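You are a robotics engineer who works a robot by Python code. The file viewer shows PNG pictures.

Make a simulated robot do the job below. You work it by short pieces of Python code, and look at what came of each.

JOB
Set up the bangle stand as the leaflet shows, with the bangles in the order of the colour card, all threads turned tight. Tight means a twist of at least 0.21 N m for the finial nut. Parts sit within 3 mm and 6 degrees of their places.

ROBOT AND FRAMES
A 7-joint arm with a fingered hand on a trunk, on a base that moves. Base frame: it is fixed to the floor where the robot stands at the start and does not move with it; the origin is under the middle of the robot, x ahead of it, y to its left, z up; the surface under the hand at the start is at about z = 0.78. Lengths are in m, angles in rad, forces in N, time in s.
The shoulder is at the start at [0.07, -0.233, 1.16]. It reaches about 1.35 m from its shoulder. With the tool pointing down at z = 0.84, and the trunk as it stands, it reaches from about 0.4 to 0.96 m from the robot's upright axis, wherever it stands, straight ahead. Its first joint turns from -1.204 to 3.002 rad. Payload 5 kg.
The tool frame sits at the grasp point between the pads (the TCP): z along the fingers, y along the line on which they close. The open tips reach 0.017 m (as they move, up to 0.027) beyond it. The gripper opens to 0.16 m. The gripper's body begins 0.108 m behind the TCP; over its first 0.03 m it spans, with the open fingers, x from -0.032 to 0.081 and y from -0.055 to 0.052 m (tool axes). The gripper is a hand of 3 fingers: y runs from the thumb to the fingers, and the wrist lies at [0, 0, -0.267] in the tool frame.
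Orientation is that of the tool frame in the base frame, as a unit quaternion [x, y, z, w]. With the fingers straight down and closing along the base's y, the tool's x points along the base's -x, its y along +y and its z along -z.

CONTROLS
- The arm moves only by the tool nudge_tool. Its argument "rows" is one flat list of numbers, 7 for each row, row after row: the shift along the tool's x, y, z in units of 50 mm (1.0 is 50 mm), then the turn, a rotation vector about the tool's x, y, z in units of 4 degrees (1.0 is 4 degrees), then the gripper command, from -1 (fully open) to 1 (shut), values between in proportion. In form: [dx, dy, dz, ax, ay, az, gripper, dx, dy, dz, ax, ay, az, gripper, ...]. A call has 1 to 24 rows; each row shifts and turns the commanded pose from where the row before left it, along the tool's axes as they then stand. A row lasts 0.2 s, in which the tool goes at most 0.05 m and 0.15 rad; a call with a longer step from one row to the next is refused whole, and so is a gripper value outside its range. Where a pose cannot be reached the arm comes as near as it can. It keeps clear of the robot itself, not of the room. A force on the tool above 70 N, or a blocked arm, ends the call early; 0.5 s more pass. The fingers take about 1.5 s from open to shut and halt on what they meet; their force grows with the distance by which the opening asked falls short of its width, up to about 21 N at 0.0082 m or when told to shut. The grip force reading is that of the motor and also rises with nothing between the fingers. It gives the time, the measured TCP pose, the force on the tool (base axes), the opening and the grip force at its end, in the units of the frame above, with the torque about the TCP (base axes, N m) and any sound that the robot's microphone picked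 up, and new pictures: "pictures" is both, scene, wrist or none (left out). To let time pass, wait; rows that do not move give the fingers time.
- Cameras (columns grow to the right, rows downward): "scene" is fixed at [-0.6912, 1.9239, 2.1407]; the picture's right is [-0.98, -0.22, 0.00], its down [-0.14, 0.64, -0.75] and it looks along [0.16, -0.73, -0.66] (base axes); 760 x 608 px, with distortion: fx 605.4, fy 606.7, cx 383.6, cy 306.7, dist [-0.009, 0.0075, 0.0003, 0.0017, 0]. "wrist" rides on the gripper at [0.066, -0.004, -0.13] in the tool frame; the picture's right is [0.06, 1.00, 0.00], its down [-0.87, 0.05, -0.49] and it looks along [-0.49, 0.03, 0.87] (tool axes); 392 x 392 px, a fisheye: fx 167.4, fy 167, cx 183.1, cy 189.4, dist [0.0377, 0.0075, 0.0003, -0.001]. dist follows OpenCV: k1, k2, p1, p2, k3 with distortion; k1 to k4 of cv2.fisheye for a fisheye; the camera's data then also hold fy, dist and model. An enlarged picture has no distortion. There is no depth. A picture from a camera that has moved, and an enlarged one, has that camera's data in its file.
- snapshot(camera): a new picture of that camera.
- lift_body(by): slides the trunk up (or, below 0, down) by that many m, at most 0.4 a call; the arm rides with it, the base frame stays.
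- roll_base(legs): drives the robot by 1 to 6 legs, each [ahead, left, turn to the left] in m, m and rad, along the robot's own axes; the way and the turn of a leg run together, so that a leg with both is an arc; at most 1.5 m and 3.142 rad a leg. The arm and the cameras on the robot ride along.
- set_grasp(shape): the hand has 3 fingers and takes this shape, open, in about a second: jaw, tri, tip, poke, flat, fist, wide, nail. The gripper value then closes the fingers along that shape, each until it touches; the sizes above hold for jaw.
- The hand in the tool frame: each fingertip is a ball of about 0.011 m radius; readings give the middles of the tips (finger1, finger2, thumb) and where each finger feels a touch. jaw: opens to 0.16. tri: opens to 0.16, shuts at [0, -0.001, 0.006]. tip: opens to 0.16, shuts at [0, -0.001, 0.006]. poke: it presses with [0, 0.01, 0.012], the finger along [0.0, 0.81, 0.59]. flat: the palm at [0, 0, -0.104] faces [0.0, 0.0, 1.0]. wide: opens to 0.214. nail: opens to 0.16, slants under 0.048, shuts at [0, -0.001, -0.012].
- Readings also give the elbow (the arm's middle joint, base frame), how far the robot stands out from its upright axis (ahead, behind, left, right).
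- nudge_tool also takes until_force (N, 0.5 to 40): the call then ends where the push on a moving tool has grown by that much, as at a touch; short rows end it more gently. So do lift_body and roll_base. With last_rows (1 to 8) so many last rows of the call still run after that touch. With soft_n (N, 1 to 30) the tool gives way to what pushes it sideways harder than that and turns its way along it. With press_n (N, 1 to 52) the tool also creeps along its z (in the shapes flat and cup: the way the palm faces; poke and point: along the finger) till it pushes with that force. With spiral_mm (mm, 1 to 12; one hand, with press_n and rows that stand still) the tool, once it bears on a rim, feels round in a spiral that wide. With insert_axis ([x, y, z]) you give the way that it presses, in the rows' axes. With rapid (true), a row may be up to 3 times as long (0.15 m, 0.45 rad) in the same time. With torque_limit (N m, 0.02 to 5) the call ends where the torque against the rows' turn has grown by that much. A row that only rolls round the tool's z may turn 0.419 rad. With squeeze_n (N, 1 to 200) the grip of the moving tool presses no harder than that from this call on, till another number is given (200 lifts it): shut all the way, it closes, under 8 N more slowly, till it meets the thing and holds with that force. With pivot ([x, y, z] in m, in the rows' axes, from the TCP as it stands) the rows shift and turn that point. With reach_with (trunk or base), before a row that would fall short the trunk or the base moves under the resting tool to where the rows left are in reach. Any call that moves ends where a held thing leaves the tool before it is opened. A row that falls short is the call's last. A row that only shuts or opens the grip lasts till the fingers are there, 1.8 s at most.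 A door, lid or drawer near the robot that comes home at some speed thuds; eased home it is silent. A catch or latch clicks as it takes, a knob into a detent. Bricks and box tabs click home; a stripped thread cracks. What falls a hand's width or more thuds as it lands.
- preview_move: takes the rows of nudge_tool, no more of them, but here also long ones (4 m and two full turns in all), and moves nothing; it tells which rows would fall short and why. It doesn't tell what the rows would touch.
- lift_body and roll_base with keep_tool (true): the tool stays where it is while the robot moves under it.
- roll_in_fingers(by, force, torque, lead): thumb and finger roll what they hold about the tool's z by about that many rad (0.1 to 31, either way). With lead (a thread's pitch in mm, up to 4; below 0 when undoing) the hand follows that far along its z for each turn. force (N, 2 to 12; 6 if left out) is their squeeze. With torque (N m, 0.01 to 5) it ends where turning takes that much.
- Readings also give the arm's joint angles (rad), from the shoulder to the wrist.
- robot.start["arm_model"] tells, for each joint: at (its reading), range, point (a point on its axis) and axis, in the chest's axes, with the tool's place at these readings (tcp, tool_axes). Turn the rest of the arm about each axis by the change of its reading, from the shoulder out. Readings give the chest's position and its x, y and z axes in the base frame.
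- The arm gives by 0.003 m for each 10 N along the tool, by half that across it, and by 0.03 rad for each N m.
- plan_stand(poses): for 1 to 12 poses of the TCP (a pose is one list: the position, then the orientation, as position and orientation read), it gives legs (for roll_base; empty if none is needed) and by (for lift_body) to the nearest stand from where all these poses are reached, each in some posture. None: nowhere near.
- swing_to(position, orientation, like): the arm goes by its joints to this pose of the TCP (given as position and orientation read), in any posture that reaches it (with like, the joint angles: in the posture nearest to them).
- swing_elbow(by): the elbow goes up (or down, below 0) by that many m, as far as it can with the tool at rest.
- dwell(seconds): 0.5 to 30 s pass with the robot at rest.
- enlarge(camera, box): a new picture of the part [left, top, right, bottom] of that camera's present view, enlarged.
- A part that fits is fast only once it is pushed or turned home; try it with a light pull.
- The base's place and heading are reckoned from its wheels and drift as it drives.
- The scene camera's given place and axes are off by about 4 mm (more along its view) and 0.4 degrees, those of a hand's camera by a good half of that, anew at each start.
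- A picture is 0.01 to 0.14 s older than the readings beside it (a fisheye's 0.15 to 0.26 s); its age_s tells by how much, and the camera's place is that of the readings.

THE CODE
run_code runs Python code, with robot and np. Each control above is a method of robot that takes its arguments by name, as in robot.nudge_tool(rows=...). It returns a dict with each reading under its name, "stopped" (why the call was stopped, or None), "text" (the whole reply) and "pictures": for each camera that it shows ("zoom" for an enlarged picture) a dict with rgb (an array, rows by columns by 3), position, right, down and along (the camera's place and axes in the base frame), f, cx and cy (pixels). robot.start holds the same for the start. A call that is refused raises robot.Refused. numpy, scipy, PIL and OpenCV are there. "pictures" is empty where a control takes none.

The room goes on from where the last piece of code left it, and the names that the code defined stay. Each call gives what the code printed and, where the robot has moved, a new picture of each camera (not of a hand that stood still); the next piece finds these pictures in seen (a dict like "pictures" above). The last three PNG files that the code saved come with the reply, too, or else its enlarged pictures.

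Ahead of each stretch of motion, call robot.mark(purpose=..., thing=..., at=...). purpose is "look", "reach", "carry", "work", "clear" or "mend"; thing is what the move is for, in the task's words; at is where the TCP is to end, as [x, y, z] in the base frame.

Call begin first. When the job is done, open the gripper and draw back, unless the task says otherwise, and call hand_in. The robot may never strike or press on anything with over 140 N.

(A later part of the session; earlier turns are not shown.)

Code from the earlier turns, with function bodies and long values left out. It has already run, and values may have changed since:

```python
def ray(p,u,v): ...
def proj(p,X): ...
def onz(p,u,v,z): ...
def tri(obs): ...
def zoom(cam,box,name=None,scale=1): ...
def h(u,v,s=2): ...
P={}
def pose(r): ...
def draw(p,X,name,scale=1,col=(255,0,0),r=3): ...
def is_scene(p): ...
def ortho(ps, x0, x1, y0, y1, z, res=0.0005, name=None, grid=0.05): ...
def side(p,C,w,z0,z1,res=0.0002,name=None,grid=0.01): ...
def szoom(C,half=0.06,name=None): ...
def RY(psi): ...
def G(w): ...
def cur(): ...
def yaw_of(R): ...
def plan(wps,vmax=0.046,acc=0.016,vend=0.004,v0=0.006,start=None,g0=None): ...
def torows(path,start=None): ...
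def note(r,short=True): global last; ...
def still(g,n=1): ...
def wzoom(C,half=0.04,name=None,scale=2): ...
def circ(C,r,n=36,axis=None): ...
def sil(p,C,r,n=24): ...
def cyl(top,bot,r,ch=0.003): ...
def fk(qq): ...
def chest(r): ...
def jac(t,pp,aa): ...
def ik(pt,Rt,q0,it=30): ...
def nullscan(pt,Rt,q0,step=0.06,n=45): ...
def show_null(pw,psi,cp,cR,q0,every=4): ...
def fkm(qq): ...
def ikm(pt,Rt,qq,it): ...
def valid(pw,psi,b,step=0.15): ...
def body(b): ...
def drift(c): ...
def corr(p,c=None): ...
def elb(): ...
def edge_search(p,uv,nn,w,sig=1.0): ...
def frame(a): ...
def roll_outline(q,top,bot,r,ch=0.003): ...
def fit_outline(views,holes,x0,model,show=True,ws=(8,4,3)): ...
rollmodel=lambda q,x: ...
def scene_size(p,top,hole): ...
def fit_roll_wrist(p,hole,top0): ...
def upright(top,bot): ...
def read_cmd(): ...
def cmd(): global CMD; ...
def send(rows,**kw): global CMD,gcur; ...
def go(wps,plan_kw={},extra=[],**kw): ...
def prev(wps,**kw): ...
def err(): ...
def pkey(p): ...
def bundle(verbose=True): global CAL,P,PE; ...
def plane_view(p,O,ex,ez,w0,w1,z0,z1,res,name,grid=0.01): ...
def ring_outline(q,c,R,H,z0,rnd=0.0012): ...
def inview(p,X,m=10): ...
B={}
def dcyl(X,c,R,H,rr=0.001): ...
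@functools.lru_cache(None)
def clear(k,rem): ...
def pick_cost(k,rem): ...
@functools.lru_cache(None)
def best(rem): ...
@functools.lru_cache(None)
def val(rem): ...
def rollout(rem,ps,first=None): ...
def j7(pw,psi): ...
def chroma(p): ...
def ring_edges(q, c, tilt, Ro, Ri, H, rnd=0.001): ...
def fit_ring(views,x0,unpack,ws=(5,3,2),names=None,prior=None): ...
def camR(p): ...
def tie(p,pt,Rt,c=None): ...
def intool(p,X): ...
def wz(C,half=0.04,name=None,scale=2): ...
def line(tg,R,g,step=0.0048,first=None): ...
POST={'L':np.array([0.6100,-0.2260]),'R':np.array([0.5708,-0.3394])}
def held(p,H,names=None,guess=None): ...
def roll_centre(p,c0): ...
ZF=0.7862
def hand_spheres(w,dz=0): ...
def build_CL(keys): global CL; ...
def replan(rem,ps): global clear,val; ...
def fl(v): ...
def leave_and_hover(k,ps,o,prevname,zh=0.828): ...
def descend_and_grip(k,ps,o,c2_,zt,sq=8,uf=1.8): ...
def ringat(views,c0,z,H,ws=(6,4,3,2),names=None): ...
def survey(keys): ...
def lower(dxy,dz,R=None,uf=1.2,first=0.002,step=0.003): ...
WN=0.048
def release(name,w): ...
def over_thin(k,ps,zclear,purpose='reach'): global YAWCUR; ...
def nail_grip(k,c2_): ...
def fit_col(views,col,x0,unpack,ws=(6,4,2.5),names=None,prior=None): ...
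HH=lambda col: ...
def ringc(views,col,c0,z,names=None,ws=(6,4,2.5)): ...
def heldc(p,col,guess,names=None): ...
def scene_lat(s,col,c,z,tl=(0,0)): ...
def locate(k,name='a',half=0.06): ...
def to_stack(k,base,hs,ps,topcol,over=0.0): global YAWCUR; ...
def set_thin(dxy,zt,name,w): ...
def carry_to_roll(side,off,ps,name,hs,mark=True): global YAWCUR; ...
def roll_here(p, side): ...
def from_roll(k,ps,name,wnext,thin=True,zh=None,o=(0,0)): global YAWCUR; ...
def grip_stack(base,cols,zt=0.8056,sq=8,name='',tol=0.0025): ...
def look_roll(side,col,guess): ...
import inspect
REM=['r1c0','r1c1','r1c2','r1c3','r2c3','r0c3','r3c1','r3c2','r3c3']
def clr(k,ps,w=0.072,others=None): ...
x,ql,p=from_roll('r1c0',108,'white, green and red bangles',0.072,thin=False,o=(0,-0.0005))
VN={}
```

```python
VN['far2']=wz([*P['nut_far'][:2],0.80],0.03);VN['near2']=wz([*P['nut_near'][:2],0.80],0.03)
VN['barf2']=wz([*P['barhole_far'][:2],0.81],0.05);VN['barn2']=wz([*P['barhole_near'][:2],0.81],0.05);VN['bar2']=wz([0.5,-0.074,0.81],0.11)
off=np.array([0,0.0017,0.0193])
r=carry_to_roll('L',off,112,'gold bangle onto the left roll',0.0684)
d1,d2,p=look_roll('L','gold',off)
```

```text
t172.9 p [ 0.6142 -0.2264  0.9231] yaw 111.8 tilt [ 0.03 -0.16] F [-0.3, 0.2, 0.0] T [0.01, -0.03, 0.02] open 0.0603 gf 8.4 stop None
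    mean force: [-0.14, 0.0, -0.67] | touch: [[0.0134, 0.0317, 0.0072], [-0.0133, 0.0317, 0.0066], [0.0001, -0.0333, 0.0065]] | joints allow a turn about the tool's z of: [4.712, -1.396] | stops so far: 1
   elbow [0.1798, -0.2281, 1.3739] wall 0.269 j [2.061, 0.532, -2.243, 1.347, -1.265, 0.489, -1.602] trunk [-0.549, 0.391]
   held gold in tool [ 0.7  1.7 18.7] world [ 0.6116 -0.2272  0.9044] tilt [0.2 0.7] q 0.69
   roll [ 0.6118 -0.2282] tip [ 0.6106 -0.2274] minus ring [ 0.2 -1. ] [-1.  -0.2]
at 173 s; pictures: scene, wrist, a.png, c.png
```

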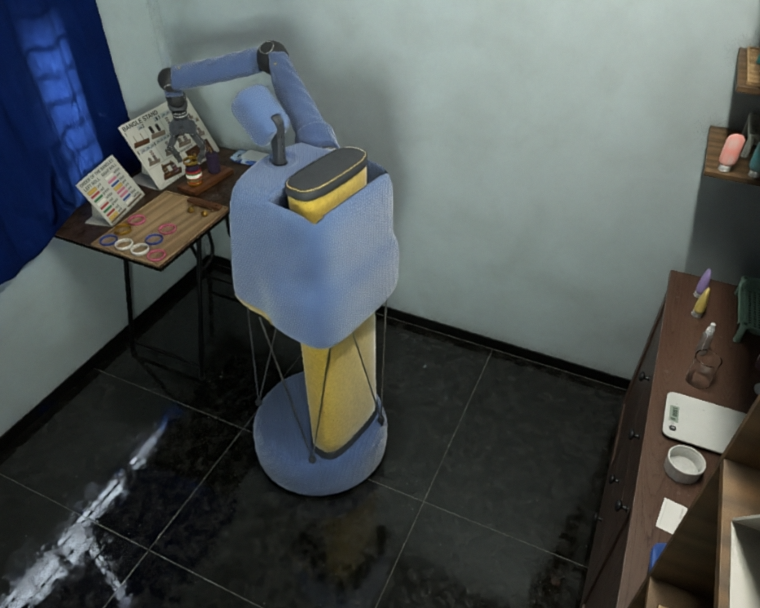

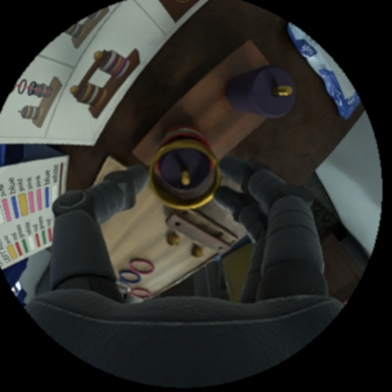

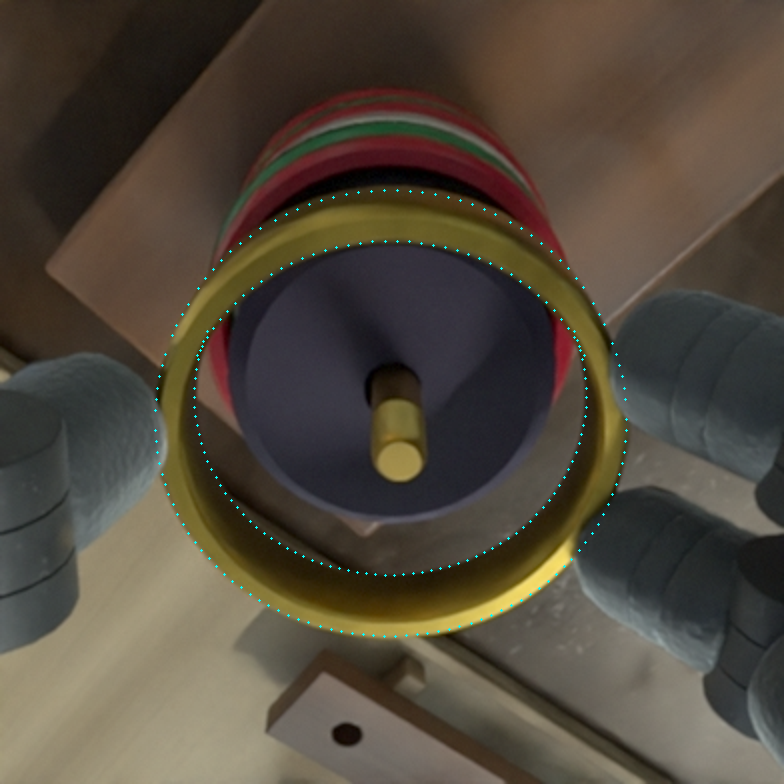

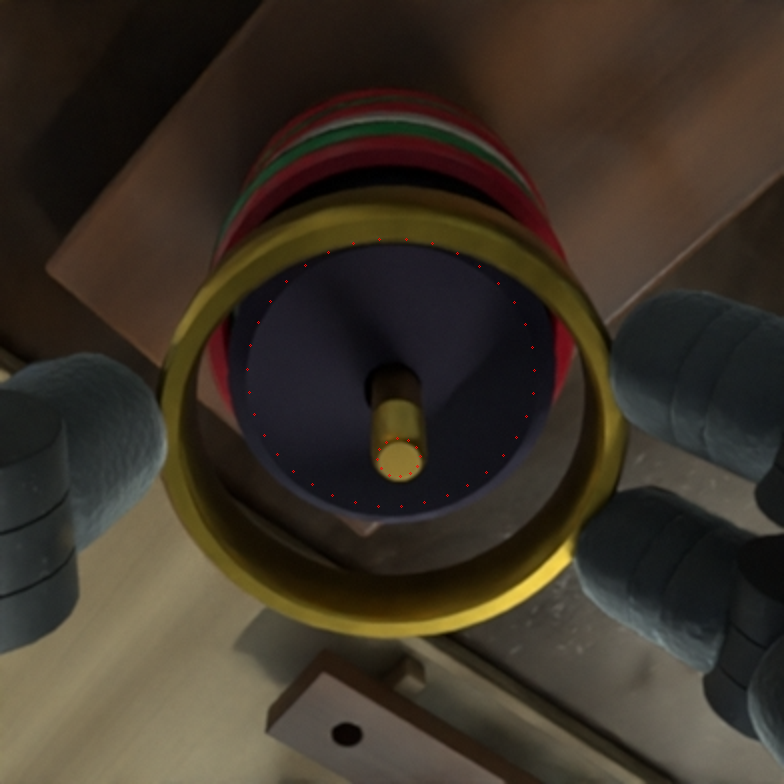

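```python
r=lower([-0.0004,-0.0005],cmd()[0][2]-0.887,uf=1.6,first=0.003,step=0.0048)
if abs(r['position'][2]-0.890)<0.003:
    x,ql,p=from_roll('r1c2',102,'gold bangle',WN,thin=True)
    REM.remove('r1c0')
q=szoom([*POST['L'],0.86],0.07,'s.png')
```

```text
t175.3 p [ 0.6129 -0.2269  0.8906] yaw 111.8 tilt [ 0.03 -0.16] F [-0.1, -0.6, 0.0] T [0.0, -0.03, 0.02] open 0.0603 gf 7.5 stop stopped in row 8: the force on the tool changed by as much as was asked; the commanded pose now lies on the row's line, as far along as the tool got
    touch: [[0.0133, 0.0327, 0.0063], [-0.0127, 0.0319, 0.0058], [0.0, -0.033, 0.0068]] | joints allow a turn about the tool's z of: [4.538, -1.571] | stops so far: 1 | stopped in row 8: the force on the tool changed by as much as was asked; the commanded pose now lies on the row's line, as far along as the tool got
t176.2 p [ 0.6129 -0.227   0.8909] yaw 111.8 tilt [ 0.03 -0.16] F [-0.6, -0.3, 0.3] T [0.01, 0.0, -0.01] open 0.0686 gf 0.1 stop None
    mean force: [0.01, 0.06, 0.18] | joints allow a turn about the tool's z of: [4.538, -1.571] | stops so far: 1
t179.7 p [0.5883 0.1939 0.819 ] yaw 101.9 tilt [ 0.18 -0.14] F [0.5, -0.2, 0.6] T [0.0, 0.02, 0.04] open 0.048 gf 0.0 stop None
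    mean force: [-0.14, -0.2, 0.21] | joints allow a turn about the tool's z of: [3.665, -2.618] | stops so far: 1
   elbow [0.3192, -0.1056, 1.3202] wall 0.417 j [1.888, 0.236, -1.965, 1.749, -1.208, 0.243, -0.679] trunk [-0.549, 0.391]
   found r1c2 [591.2 195. ] 0.84 shift [-0.2 -1. ] tcp-cmd [-1.2 -0.8 -0. ]
at 180 s; pictures: scene, wrist, a.png, s.png
```

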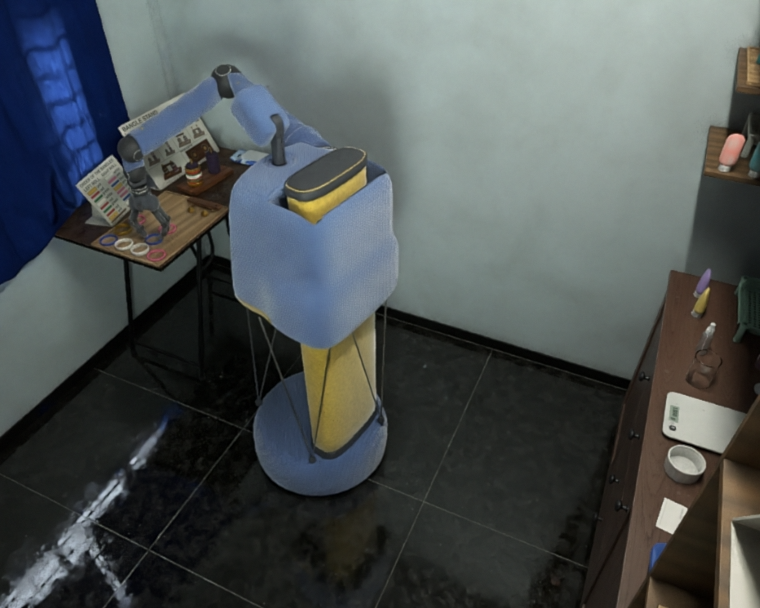

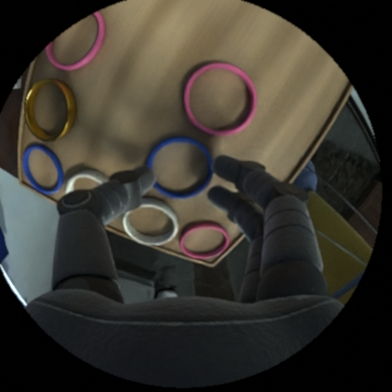

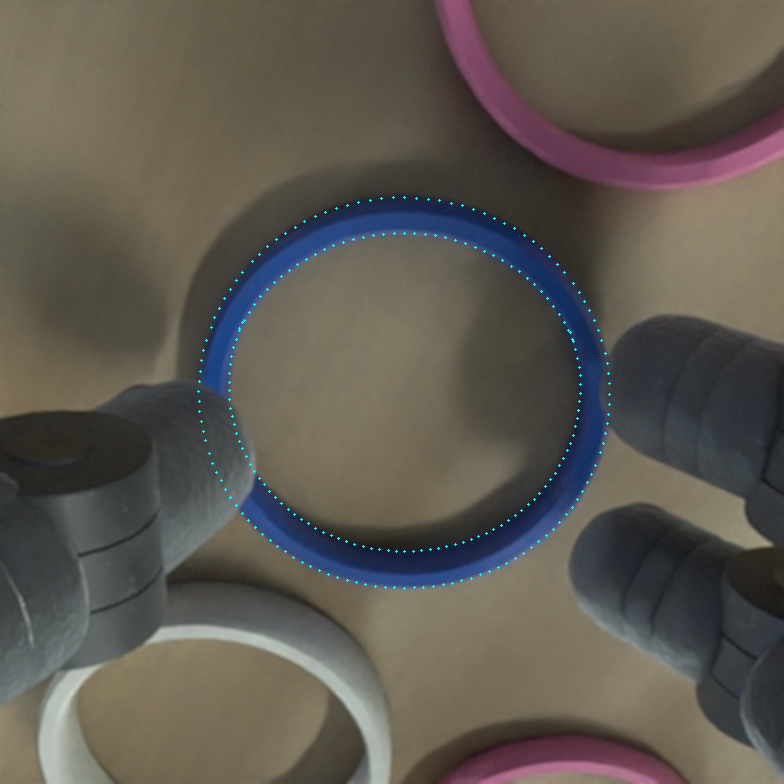

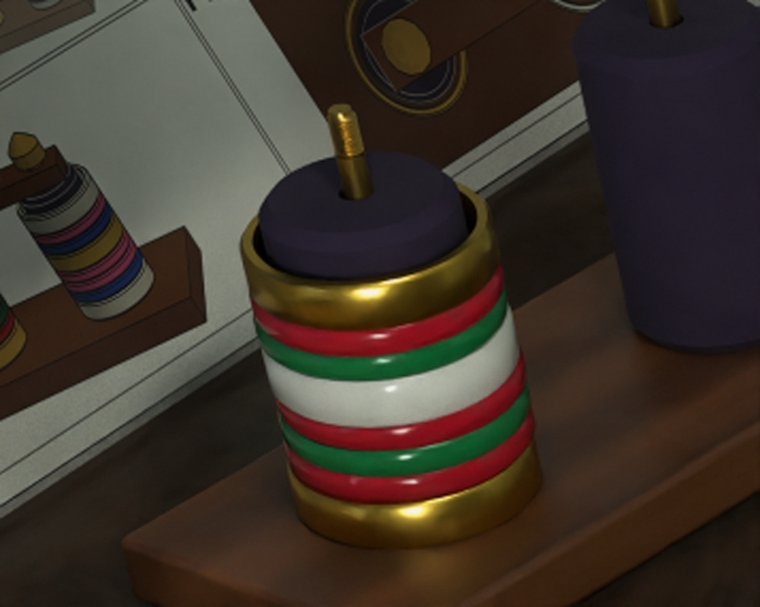

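```python
ok=nail_grip('r1c2',x)
print(ok)
if ok:
    res=to_stack('r1c2','r1c3',0.0142,112,'white')
```

```text
t181.4 p [0.5894 0.193  0.8092] yaw 101.9 tilt [0.32 0.03] F [0.1, 0.5, 1.1] T [0.02, -0.05, 0.03] open 0.0481 gf 0.1 stop stopped in row 5: the force on the tool changed by as much as was asked; the commanded pose now lies on the row's line, as far along as the tool got
    touch: [-, -, [0.0003, -0.0348, 0.0156]] | joints allow a turn about the tool's z of: [3.665, -2.443] | stops so far: 1 | stopped in row 5: the force on the tool changed by as much as was asked; the commanded pose now lies on the row's line, as far along as the tool got
t182.3 p [0.5894 0.1931 0.8097] yaw 101.9 tilt [0.16 0.02] F [-0.3, 0.3, 2.0] T [0.0, -0.01, 0.03] open 0.0398 gf 5.0 stop None
    mean force: [-0.29, 0.04, 1.49] | touch: [[0.0091, 0.0302, 0.0182], [-0.0113, 0.0299, 0.0175], [-0.0046, -0.0348, 0.0183]] | joints allow a turn about the tool's z of: [3.665, -2.443] | stops so far: 1
True
t184.3 p [0.6077 0.2719 0.8302] yaw 111.9 tilt [-0.09  0.06] F [0.0, -0.4, 0.0] T [-0.02, -0.01, 0.02] open 0.0408 gf 5.2 stop None
    mean force: [-0.09, -0.06, -0.72] | touch: [[0.0087, 0.0297, 0.0172], [-0.0107, 0.0297, 0.0184], [-0.0038, -0.0346, 0.0174]] | joints allow a turn about the tool's z of: [3.84, -2.443] | stops so far: 1
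   held blue in tool [-1.5 -1.5 24.8] world [0.608  0.2742 0.8072] tilt [ 0.5 -0.1] q 0.69
   top [0.6089 0.2728] 0.44 base [0.6088 0.2729] 0.42 offsets [ 0.9 -1.5] [ 0.9 -1.4]
at 184 s; pictures: scene, wrist, a.png, c.png
```

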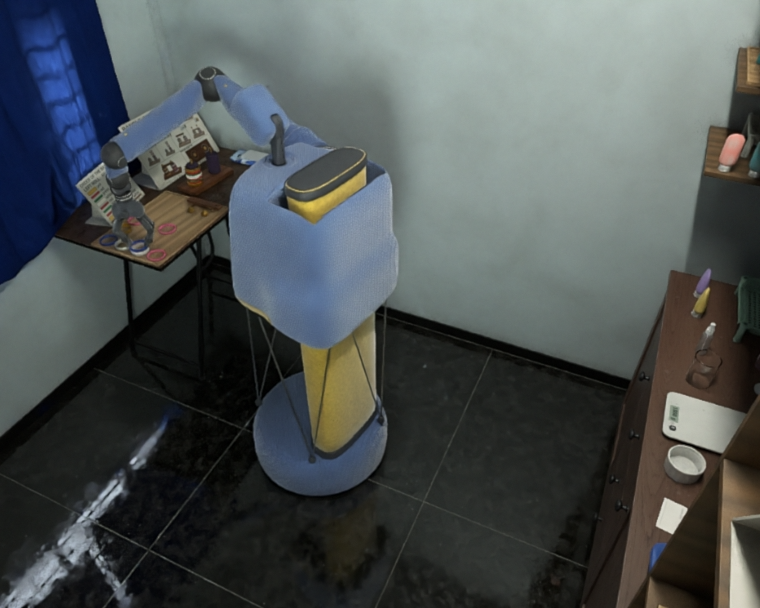

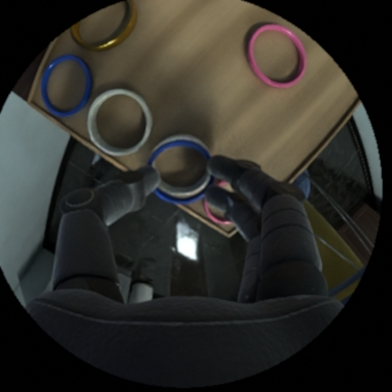

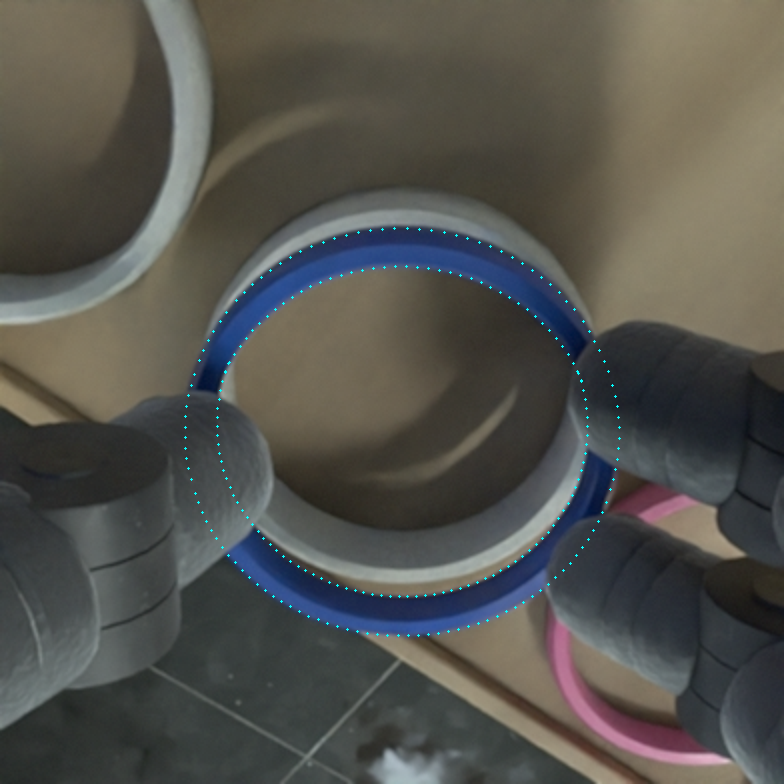

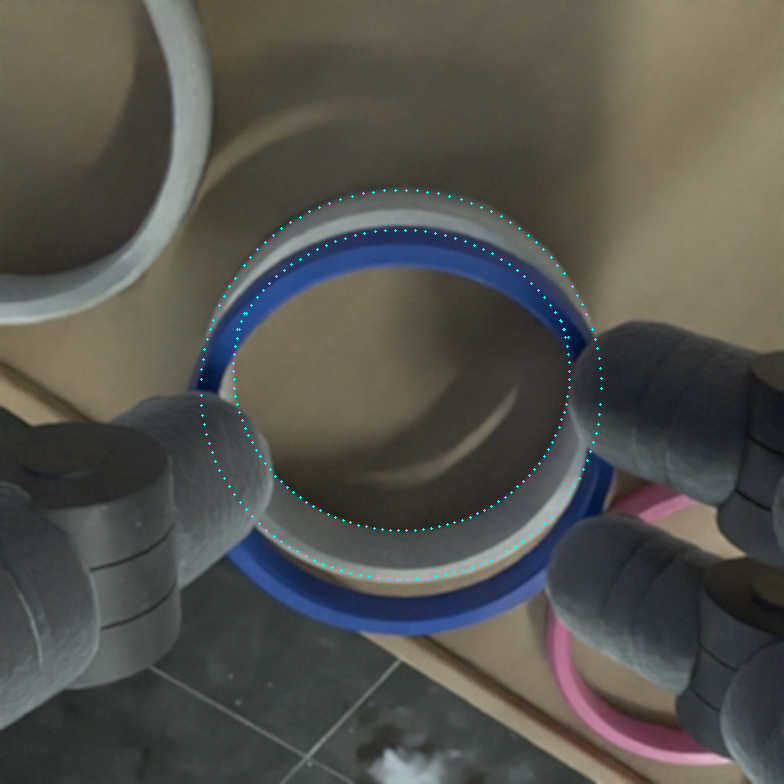

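```python
B['r1c3']['c']=np.array([0.6088,0.2729])
r=set_thin(res[1],0.8125+0.0142,'blue bangle',WN);REM.remove('r1c2')
p=wz([*B['r1c3']['c'],0.805],0.06)
print(ringc([p],'blue',B['r1c3']['c'],ZF+0.0142,'c'),ringc([p],'white',B['r1c3']['c'],ZF))
x,ql,p=over_thin('r0c3',120,0.834)
q=szoom([*B['r1c3']['c'],0.80],0.07,'s.png')
```

```text
t185.1 p [0.6073 0.2702 0.8262] yaw 111.9 tilt [-0.09  0.06] F [-0.4, 0.6, 0.0] T [0.07, 0.01, -0.03] open 0.0408 gf 4.9 stop None
    touch: [[0.0087, 0.0301, 0.0185], [-0.0097, 0.03, 0.0175], [-0.0038, -0.0344, 0.0185]] | joints allow a turn about the tool's z of: [3.84, -2.443] | stops so far: 1
t186.2 p [0.6067 0.2718 0.8268] yaw 111.9 tilt [-0.09  0.06] F [-0.6, -0.3, -0.3] T [0.02, 0.01, 0.02] open 0.0486 gf 0.0 stop None
    mean force: [-0.01, 0.09, -0.19] | joints allow a turn about the tool's z of: [3.84, -2.443] | stops so far: 1
(array([0.60787979, 0.27360015]), 0.78) (array([0.60850049, 0.27398055]), 0.44)
t187.7 p [0.5288 0.2905 0.8197] yaw 120.0 tilt [-0.2   0.11] F [-0.7, -0.2, 0.4] T [-0.01, 0.01, -0.01] open 0.0488 gf 0.0 stop None
    mean force: [0.18, -0.18, -0.34] | joints allow a turn about the tool's z of: [3.84, -2.269] | stops so far: 1
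   found r0c3 [531.8 289. ] 0.88 shift [ 0.3 -1.4] tcp-cmd [-0.8  0.3  0.8]
at 188 s; pictures: scene, wrist, c.png, a.png, s.png
```

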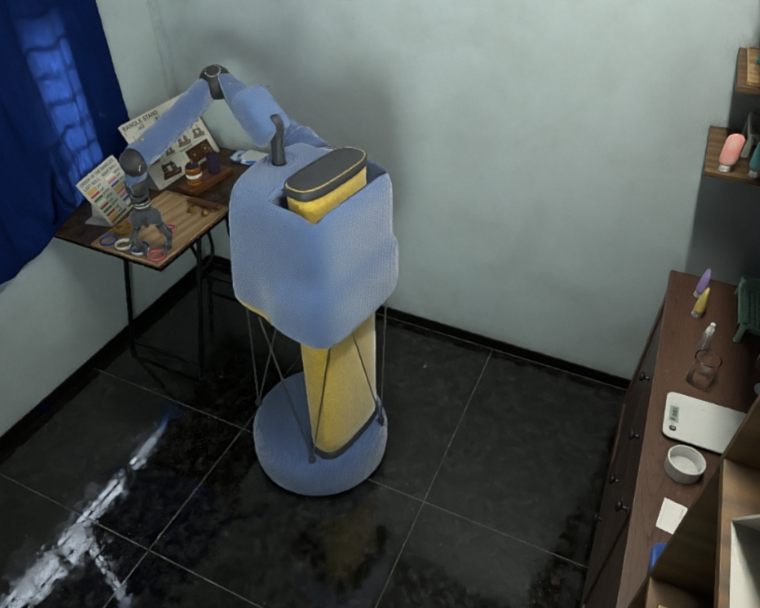

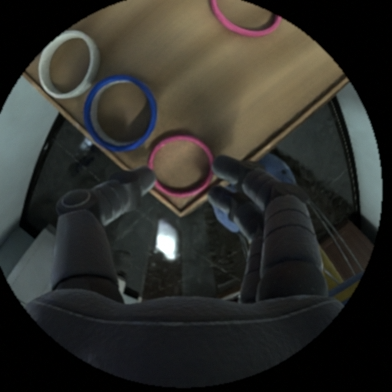

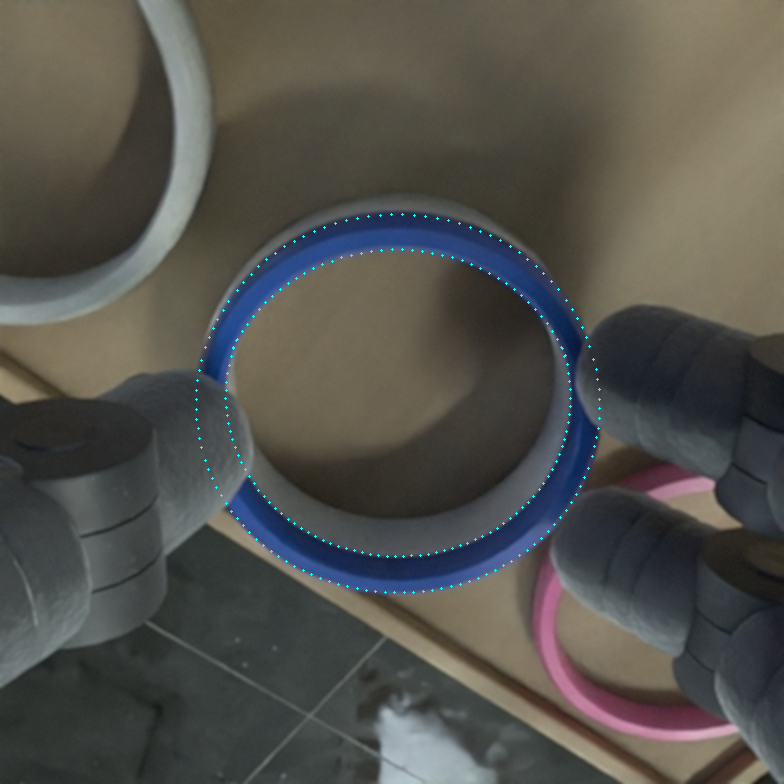

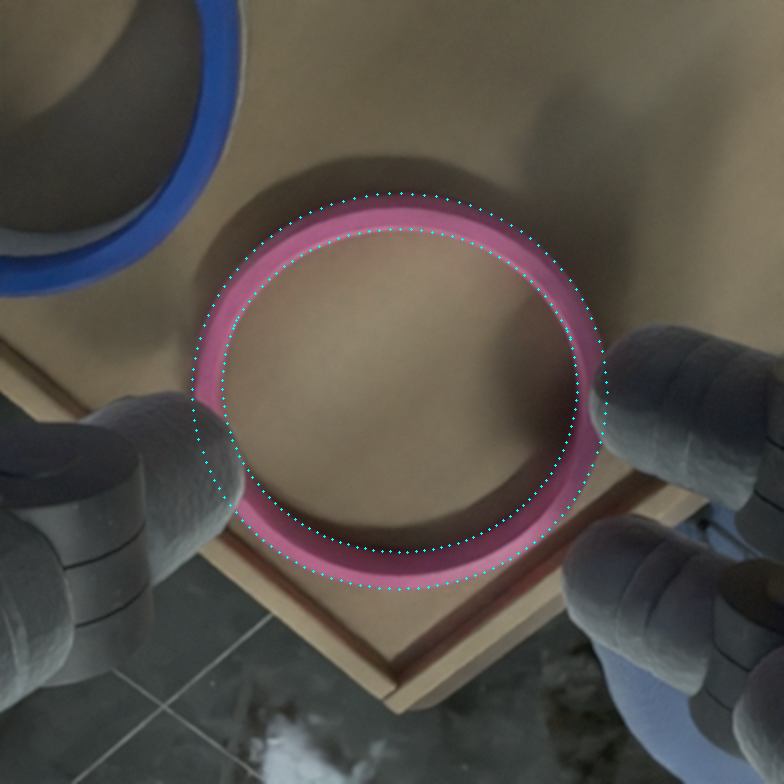

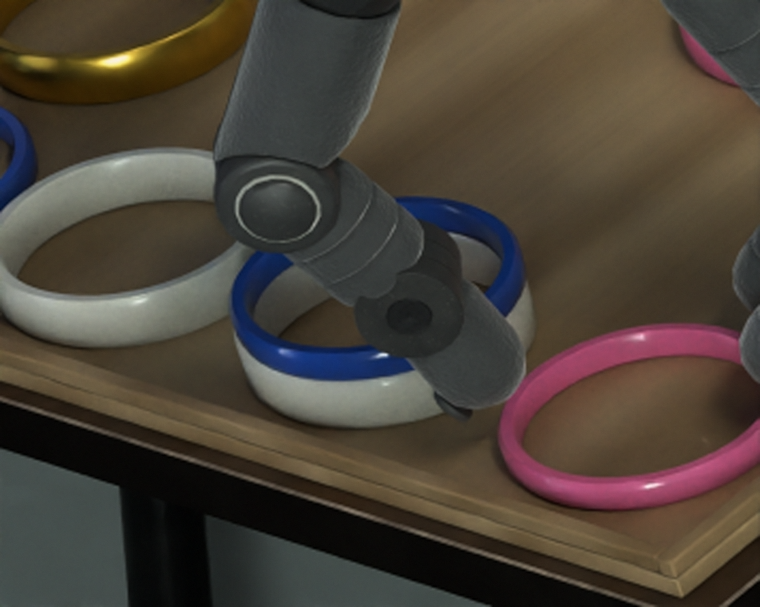

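```python
B['r1c3']['c']=np.array([0.6085,0.2735])
ok=nail_grip('r0c3',x)
print(ok)
if ok:
    res=to_stack('r0c3','r1c3',0.0222,116,'blue')
```

```text
t189.4 p [0.531  0.2893 0.8098] yaw 120.0 tilt [-0.14  0.21] F [-0.1, 0.6, 0.8] T [-0.01, 0.01, 0.01] open 0.049 gf 0.1 stop stopped in row 5: the force on the tool changed by as much as was asked; the commanded pose now lies on the row's line, as far along as the tool got
    touch: [-, -, [0.0001, -0.0353, 0.0162]] | joints allow a turn about the tool's z of: [3.84, -2.269] | stops so far: 1 | stopped in row 5: the force on the tool changed by as much as was asked; the commanded pose now lies on the row's line, as far along as the tool got
t190.1 p [0.5311 0.2893 0.8103] yaw 120.0 tilt [-0.14  0.21] F [0.4, -0.1, 1.5] T [0.02, -0.04, -0.01] open 0.0403 gf 5.0 stop None
    mean force: [0.08, 0.14, 1.33] | touch: [[0.0089, 0.03, 0.0192], -, [0.0019, -0.0333, 0.0169]] | joints allow a turn about the tool's z of: [3.84, -2.269] | stops so far: 1
True
t192.0 p [0.605  0.2718 0.8385] yaw 116.0 tilt [0.02 0.26] F [-0.8, -0.1, 0.0] T [0.01, 0.03, -0.02] open 0.0412 gf 4.9 stop None
    mean force: [0.11, -0.09, -0.17] | touch: [[0.0089, 0.0296, 0.0171], [-0.0087, 0.0294, 0.0178], [0.0058, -0.0349, 0.0176]] | joints allow a turn about the tool's z of: [3.84, -2.443] | stops so far: 1
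   held pink in tool [-0.6 -2.5 24.5] world [0.6075 0.2739 0.8146] tilt [ 0.1 -0. ] q 0.51
   top [0.608  0.2729] 0.5 base [0.6088 0.2731] 0.45 offsets [ 0.5 -1. ] [ 1.4 -0.8]
at 192 s; pictures: scene, wrist, a.png, c.png
```

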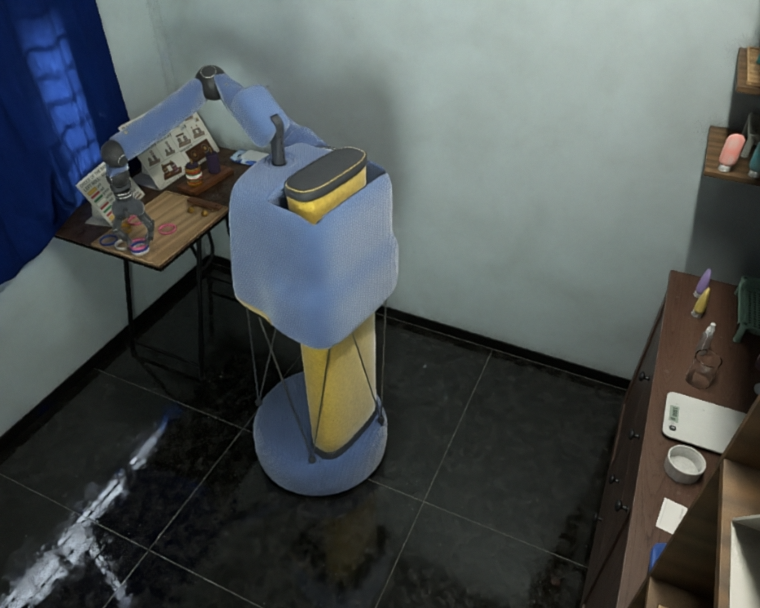

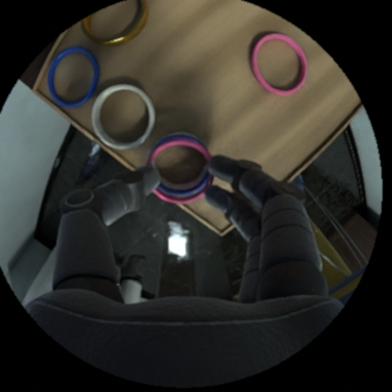

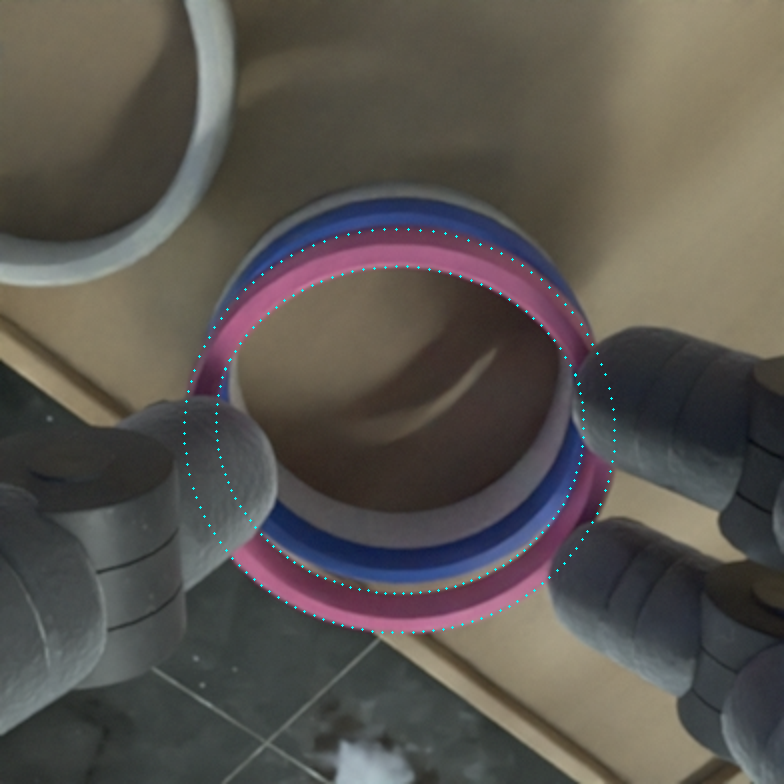

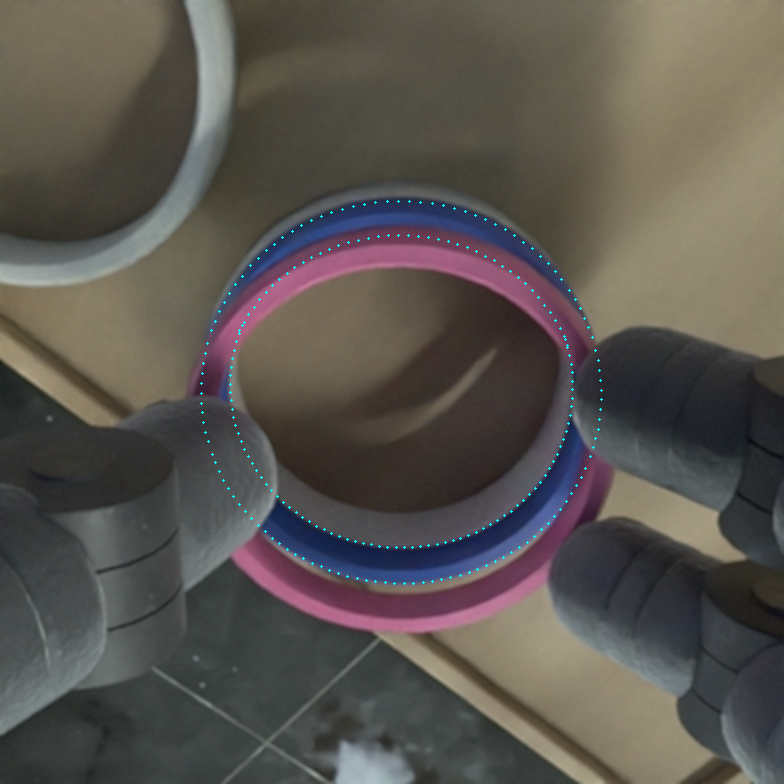

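```python
r=set_thin((res[0]+res[1])/2,0.8125+0.0222,'pink bangle',WN);REM.remove('r0c3')
p=wz([*B['r1c3']['c'],0.805],0.06)
print(ringc([p],'pink',B['r1c3']['c'],ZF+0.0222,'c'),ringc([p],'blue',B['r1c3']['c'],ZF+0.0142),ringc([p],'white',B['r1c3']['c'],ZF))
x,ql,p=over_thin('r1c1',114,0.842)
q=szoom([*B['r1c3']['c'],0.80],0.07,'s.png')
```

```text
t192.8 p [0.6082 0.2714 0.8331] yaw 116.0 tilt [0.02 0.26] F [0.3, -0.1, 0.1] T [0.01, 0.02, 0.04] open 0.0412 gf 4.9 stop None
    touch: [[0.0096, 0.0302, 0.0183], [-0.0085, 0.0302, 0.0177], [0.0048, -0.0344, 0.018]] | joints allow a turn about the tool's z of: [3.84, -2.443] | stops so far: 1
t193.6 p [0.6082 0.2714 0.8333] yaw 116.0 tilt [0.02 0.26] F [0.3, 0.2, 0.6] T [0.01, 0.04, -0.01] open 0.0478 gf 0.0 stop None
    mean force: [0.11, -0.16, -0.06] | joints allow a turn about the tool's z of: [3.84, -2.443] | stops so far: 1
(array([0.60977361, 0.27247857]), 0.45) (array([0.60831043, 0.27220088]), 0.31) (array([0.60903008, 0.27256961]), 0.41)
t195.7 p [0.5741 0.1185 0.8193] yaw 114.2 tilt [-0.06 -0.1 ] F [0.3, -0.3, -0.6] T [0.03, 0.03, 0.01] open 0.0479 gf 0.0 stop None
    mean force: [-0.02, 0.01, -0.26] | joints allow a turn about the tool's z of: [4.014, -2.269] | stops so far: 1
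   found r1c1 [574.8 118.6] 0.82 shift [-0.4  0.2] tcp-cmd [-0.5  0.4  0.2]
at 196 s; pictures: scene, wrist, c.png, a.png, s.png
```

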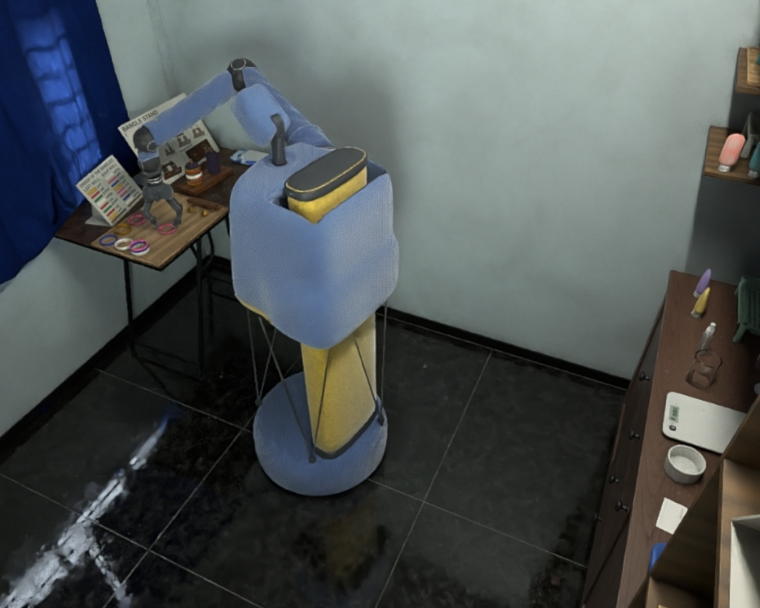

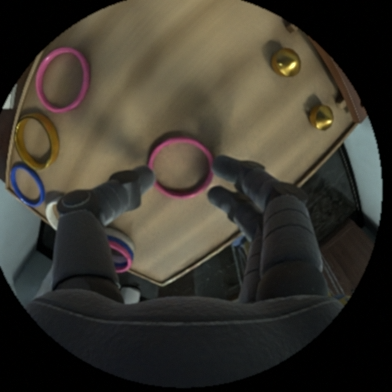

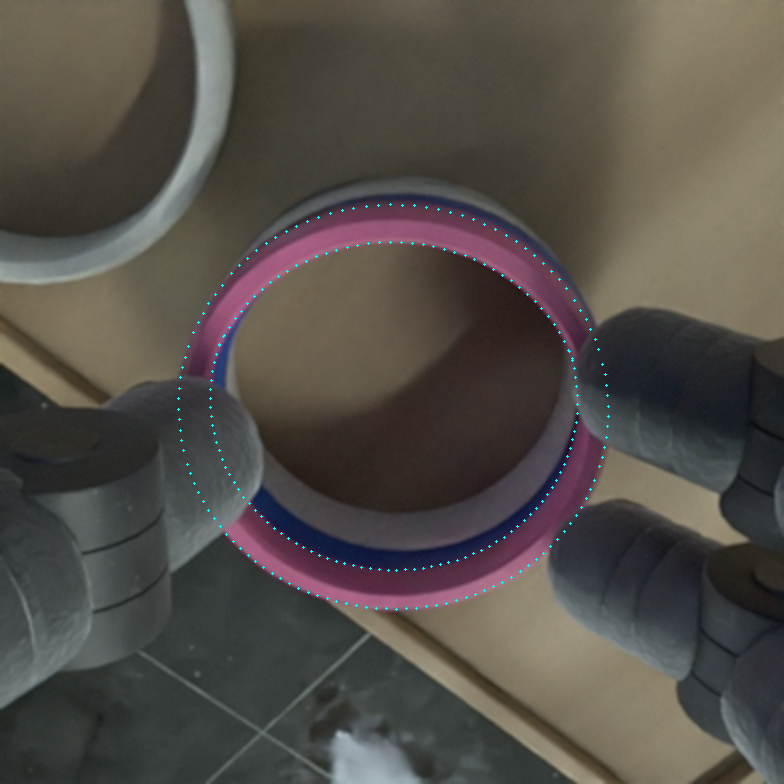

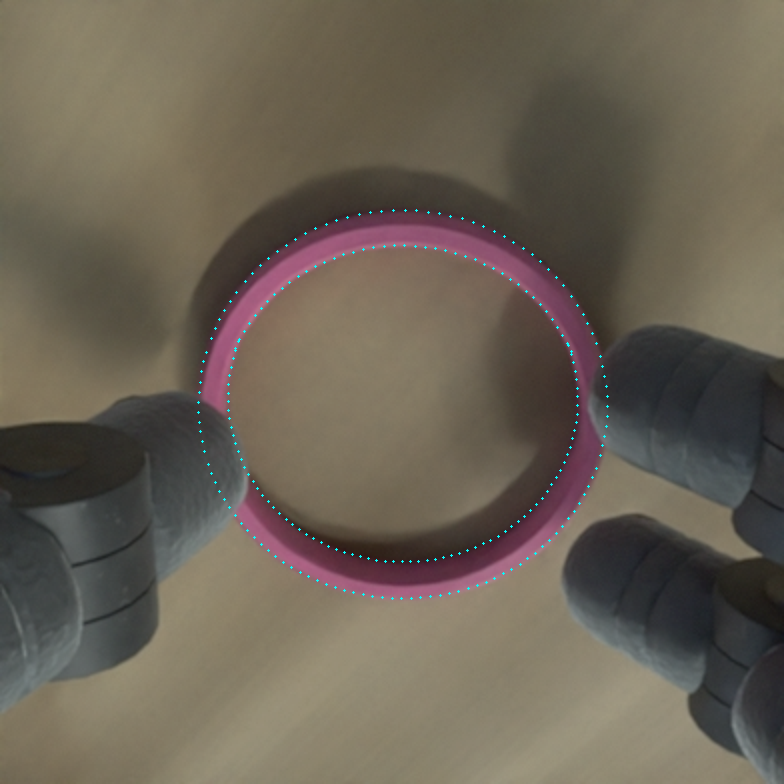

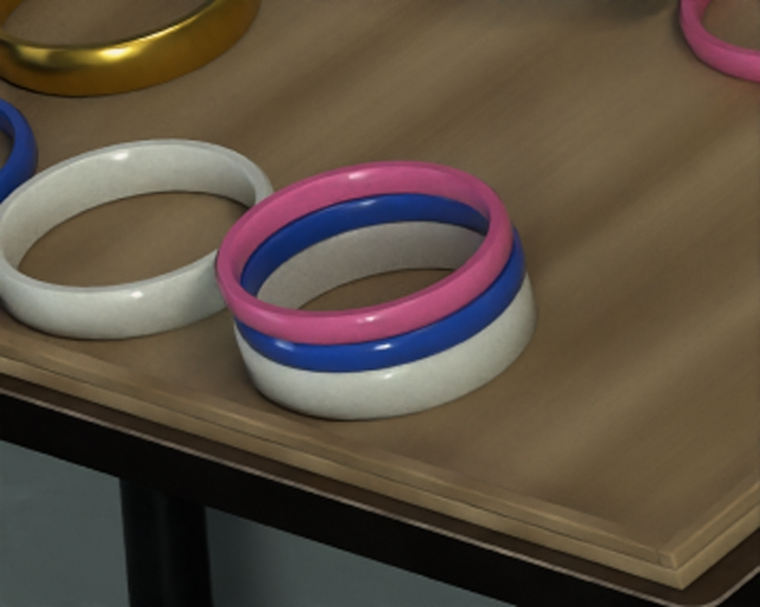

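```python
B['r1c3']['c']=np.array([0.6088,0.2729])
VN['far3']=wz([*P['nut_far'][:2],0.80],0.03);VN['near3']=wz([*P['nut_near'][:2],0.80],0.03)
ok=nail_grip('r1c1',x)
print(ok)
if ok:
    res=to_stack('r1c1','r1c3',0.0302,113.5,'pink')
```

```text
t197.3 p [0.5741 0.1186 0.8092] yaw 114.2 tilt [ 0.03 -0.16] F [0.8, 0.0, 0.6] T [0.02, -0.06, 0.0] open 0.0482 gf 0.1 stop stopped in row 5: the force on the tool changed by as much as was asked; the commanded pose now lies on the row's line, as far along as the tool got
    touch: [-, -, [-0.0002, -0.0355, 0.0154]] | joints allow a turn about the tool's z of: [4.014, -2.094] | stops so far: 1 | stopped in row 5: the force on the tool changed by as much as was asked; the commanded pose now lies on the row's line, as far along as the tool got
t198.0 p [0.5726 0.1175 0.8109] yaw 114.2 tilt [ 0.03 -0.16] F [-0.3, 0.4, 2.7] T [-0.02, -0.01, -0.03] open 0.0399 gf 5.5 stop None
    mean force: [-0.11, 0.05, 2.37] | touch: [[0.0107, 0.0306, 0.0181], [-0.0094, 0.03, 0.0174], [0.0031, -0.035, 0.0174]] | joints allow a turn about the tool's z of: [4.014, -2.094] | stops so far: 1
True
t200.6 p [0.6057 0.2726 0.8488] yaw 113.7 tilt [0. 0.] F [0.2, -0.8, -0.7] T [-0.04, 0.0, 0.03] open 0.0403 gf 5.1 stop None
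    mean force: [0.27, 0.09, -0.26] | touch: [[0.0107, 0.0298, 0.0175], [-0.009, 0.03, 0.018], [0.0029, -0.0351, 0.018]] | joints allow a turn about the tool's z of: [3.84, -2.443] | stops so far: 1
   held pink in tool [-0.4 -2.  24.5] world [0.6075 0.2733 0.824 ] tilt [0.4 0.3] q 0.56
   top [0.6099 0.2717] 0.4 base [0.6095 0.2721] 0.46 offsets [ 2.4 -1.6] [ 2.  -1.1]
at 201 s; pictures: scene, wrist, a.png, c.png
```

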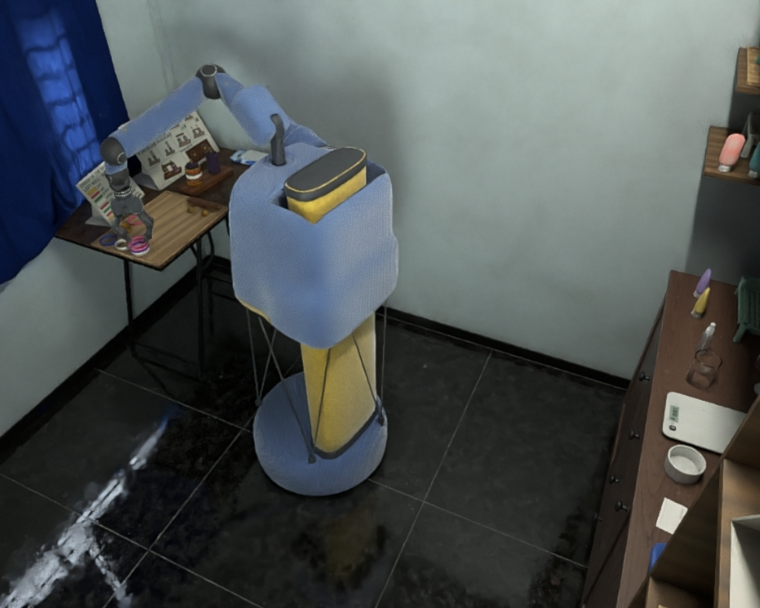

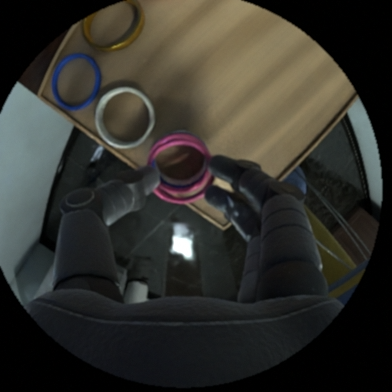

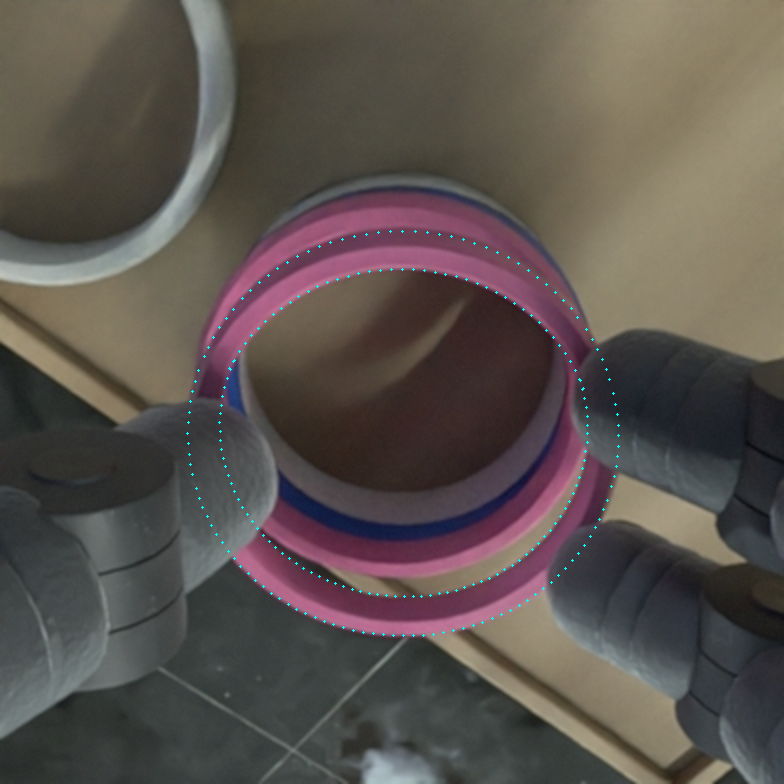

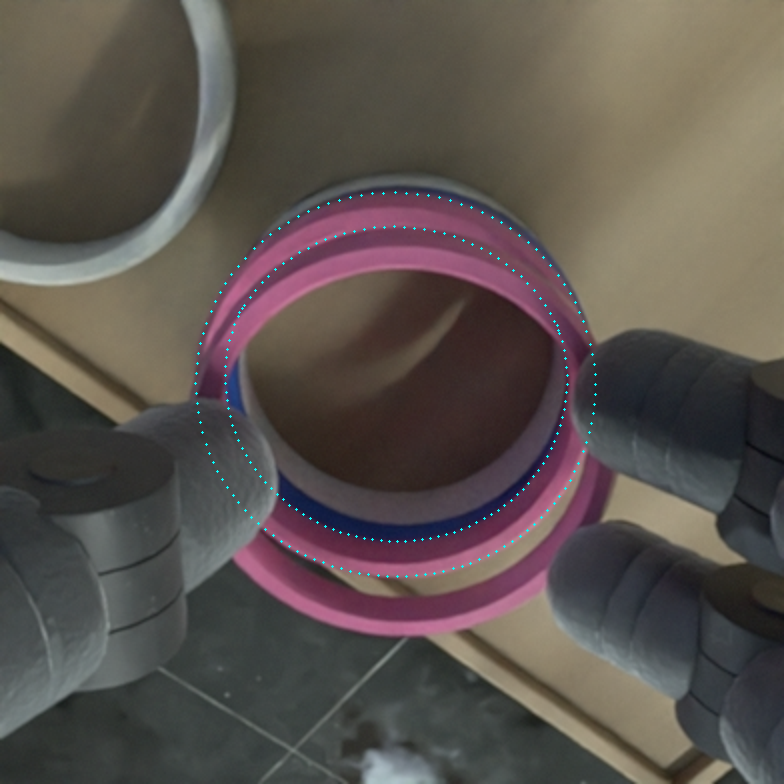

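```python
c,C=cmd();e=cur()[0]-c;print(c,e)
dxy=np.array([0.0018,-0.0011])+0.4*e[:2]
r=set_thin(dxy,0.8125+0.0302,'pink bangle',0.072);REM.remove('r1c1')
p=wz([*B['r1c3']['c'],0.81],0.06)
print(ringc([p],'pink',B['r1c3']['c'],ZF+0.0302,'c'),ringc([p],'pink',B['r1c3']['c'],ZF+0.0222),ringc([p],'blue',B['r1c3']['c'],ZF+0.0142),ringc([p],'white',B['r1c3']['c'],ZF))
q=szoom([*B['r1c3']['c'],0.80],0.07,'s.png')
```

```text
[0.60670672 0.2714446  0.8479    ] [-0.00100672  0.0011554   0.0009    ]
t201.3 p [0.6078 0.2713 0.8428] yaw 113.8 tilt [0. 0.] F [0.1, 0.3, 0.2] T [0.03, -0.03, -0.02] open 0.0403 gf 5.3 stop None
    touch: [[0.0101, 0.0303, 0.0175], [-0.0089, 0.0298, 0.018], [0.003, -0.0346, 0.0178]] | joints allow a turn about the tool's z of: [3.84, -2.443] | stops so far: 1
t202.2 p [0.6078 0.2712 0.8431] yaw 113.7 tilt [0. 0.] F [0.2, 0.8, -0.2] T [0.02, -0.01, 0.01] open 0.071 gf 0.0 stop None
    mean force: [-0.12, -0.05, -0.08] | joints allow a turn about the tool's z of: [3.84, -2.443] | stops so far: 1
(array([0.60881465, 0.27172541]), 0.58) (array([0.60788034, 0.27331131]), 0.23) (array([0.60874556, 0.27200364]), 0.33) (array([0.6092852 , 0.27248043]), 0.49)
at 202 s; pictures: scene, wrist, c.png, s.png
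```

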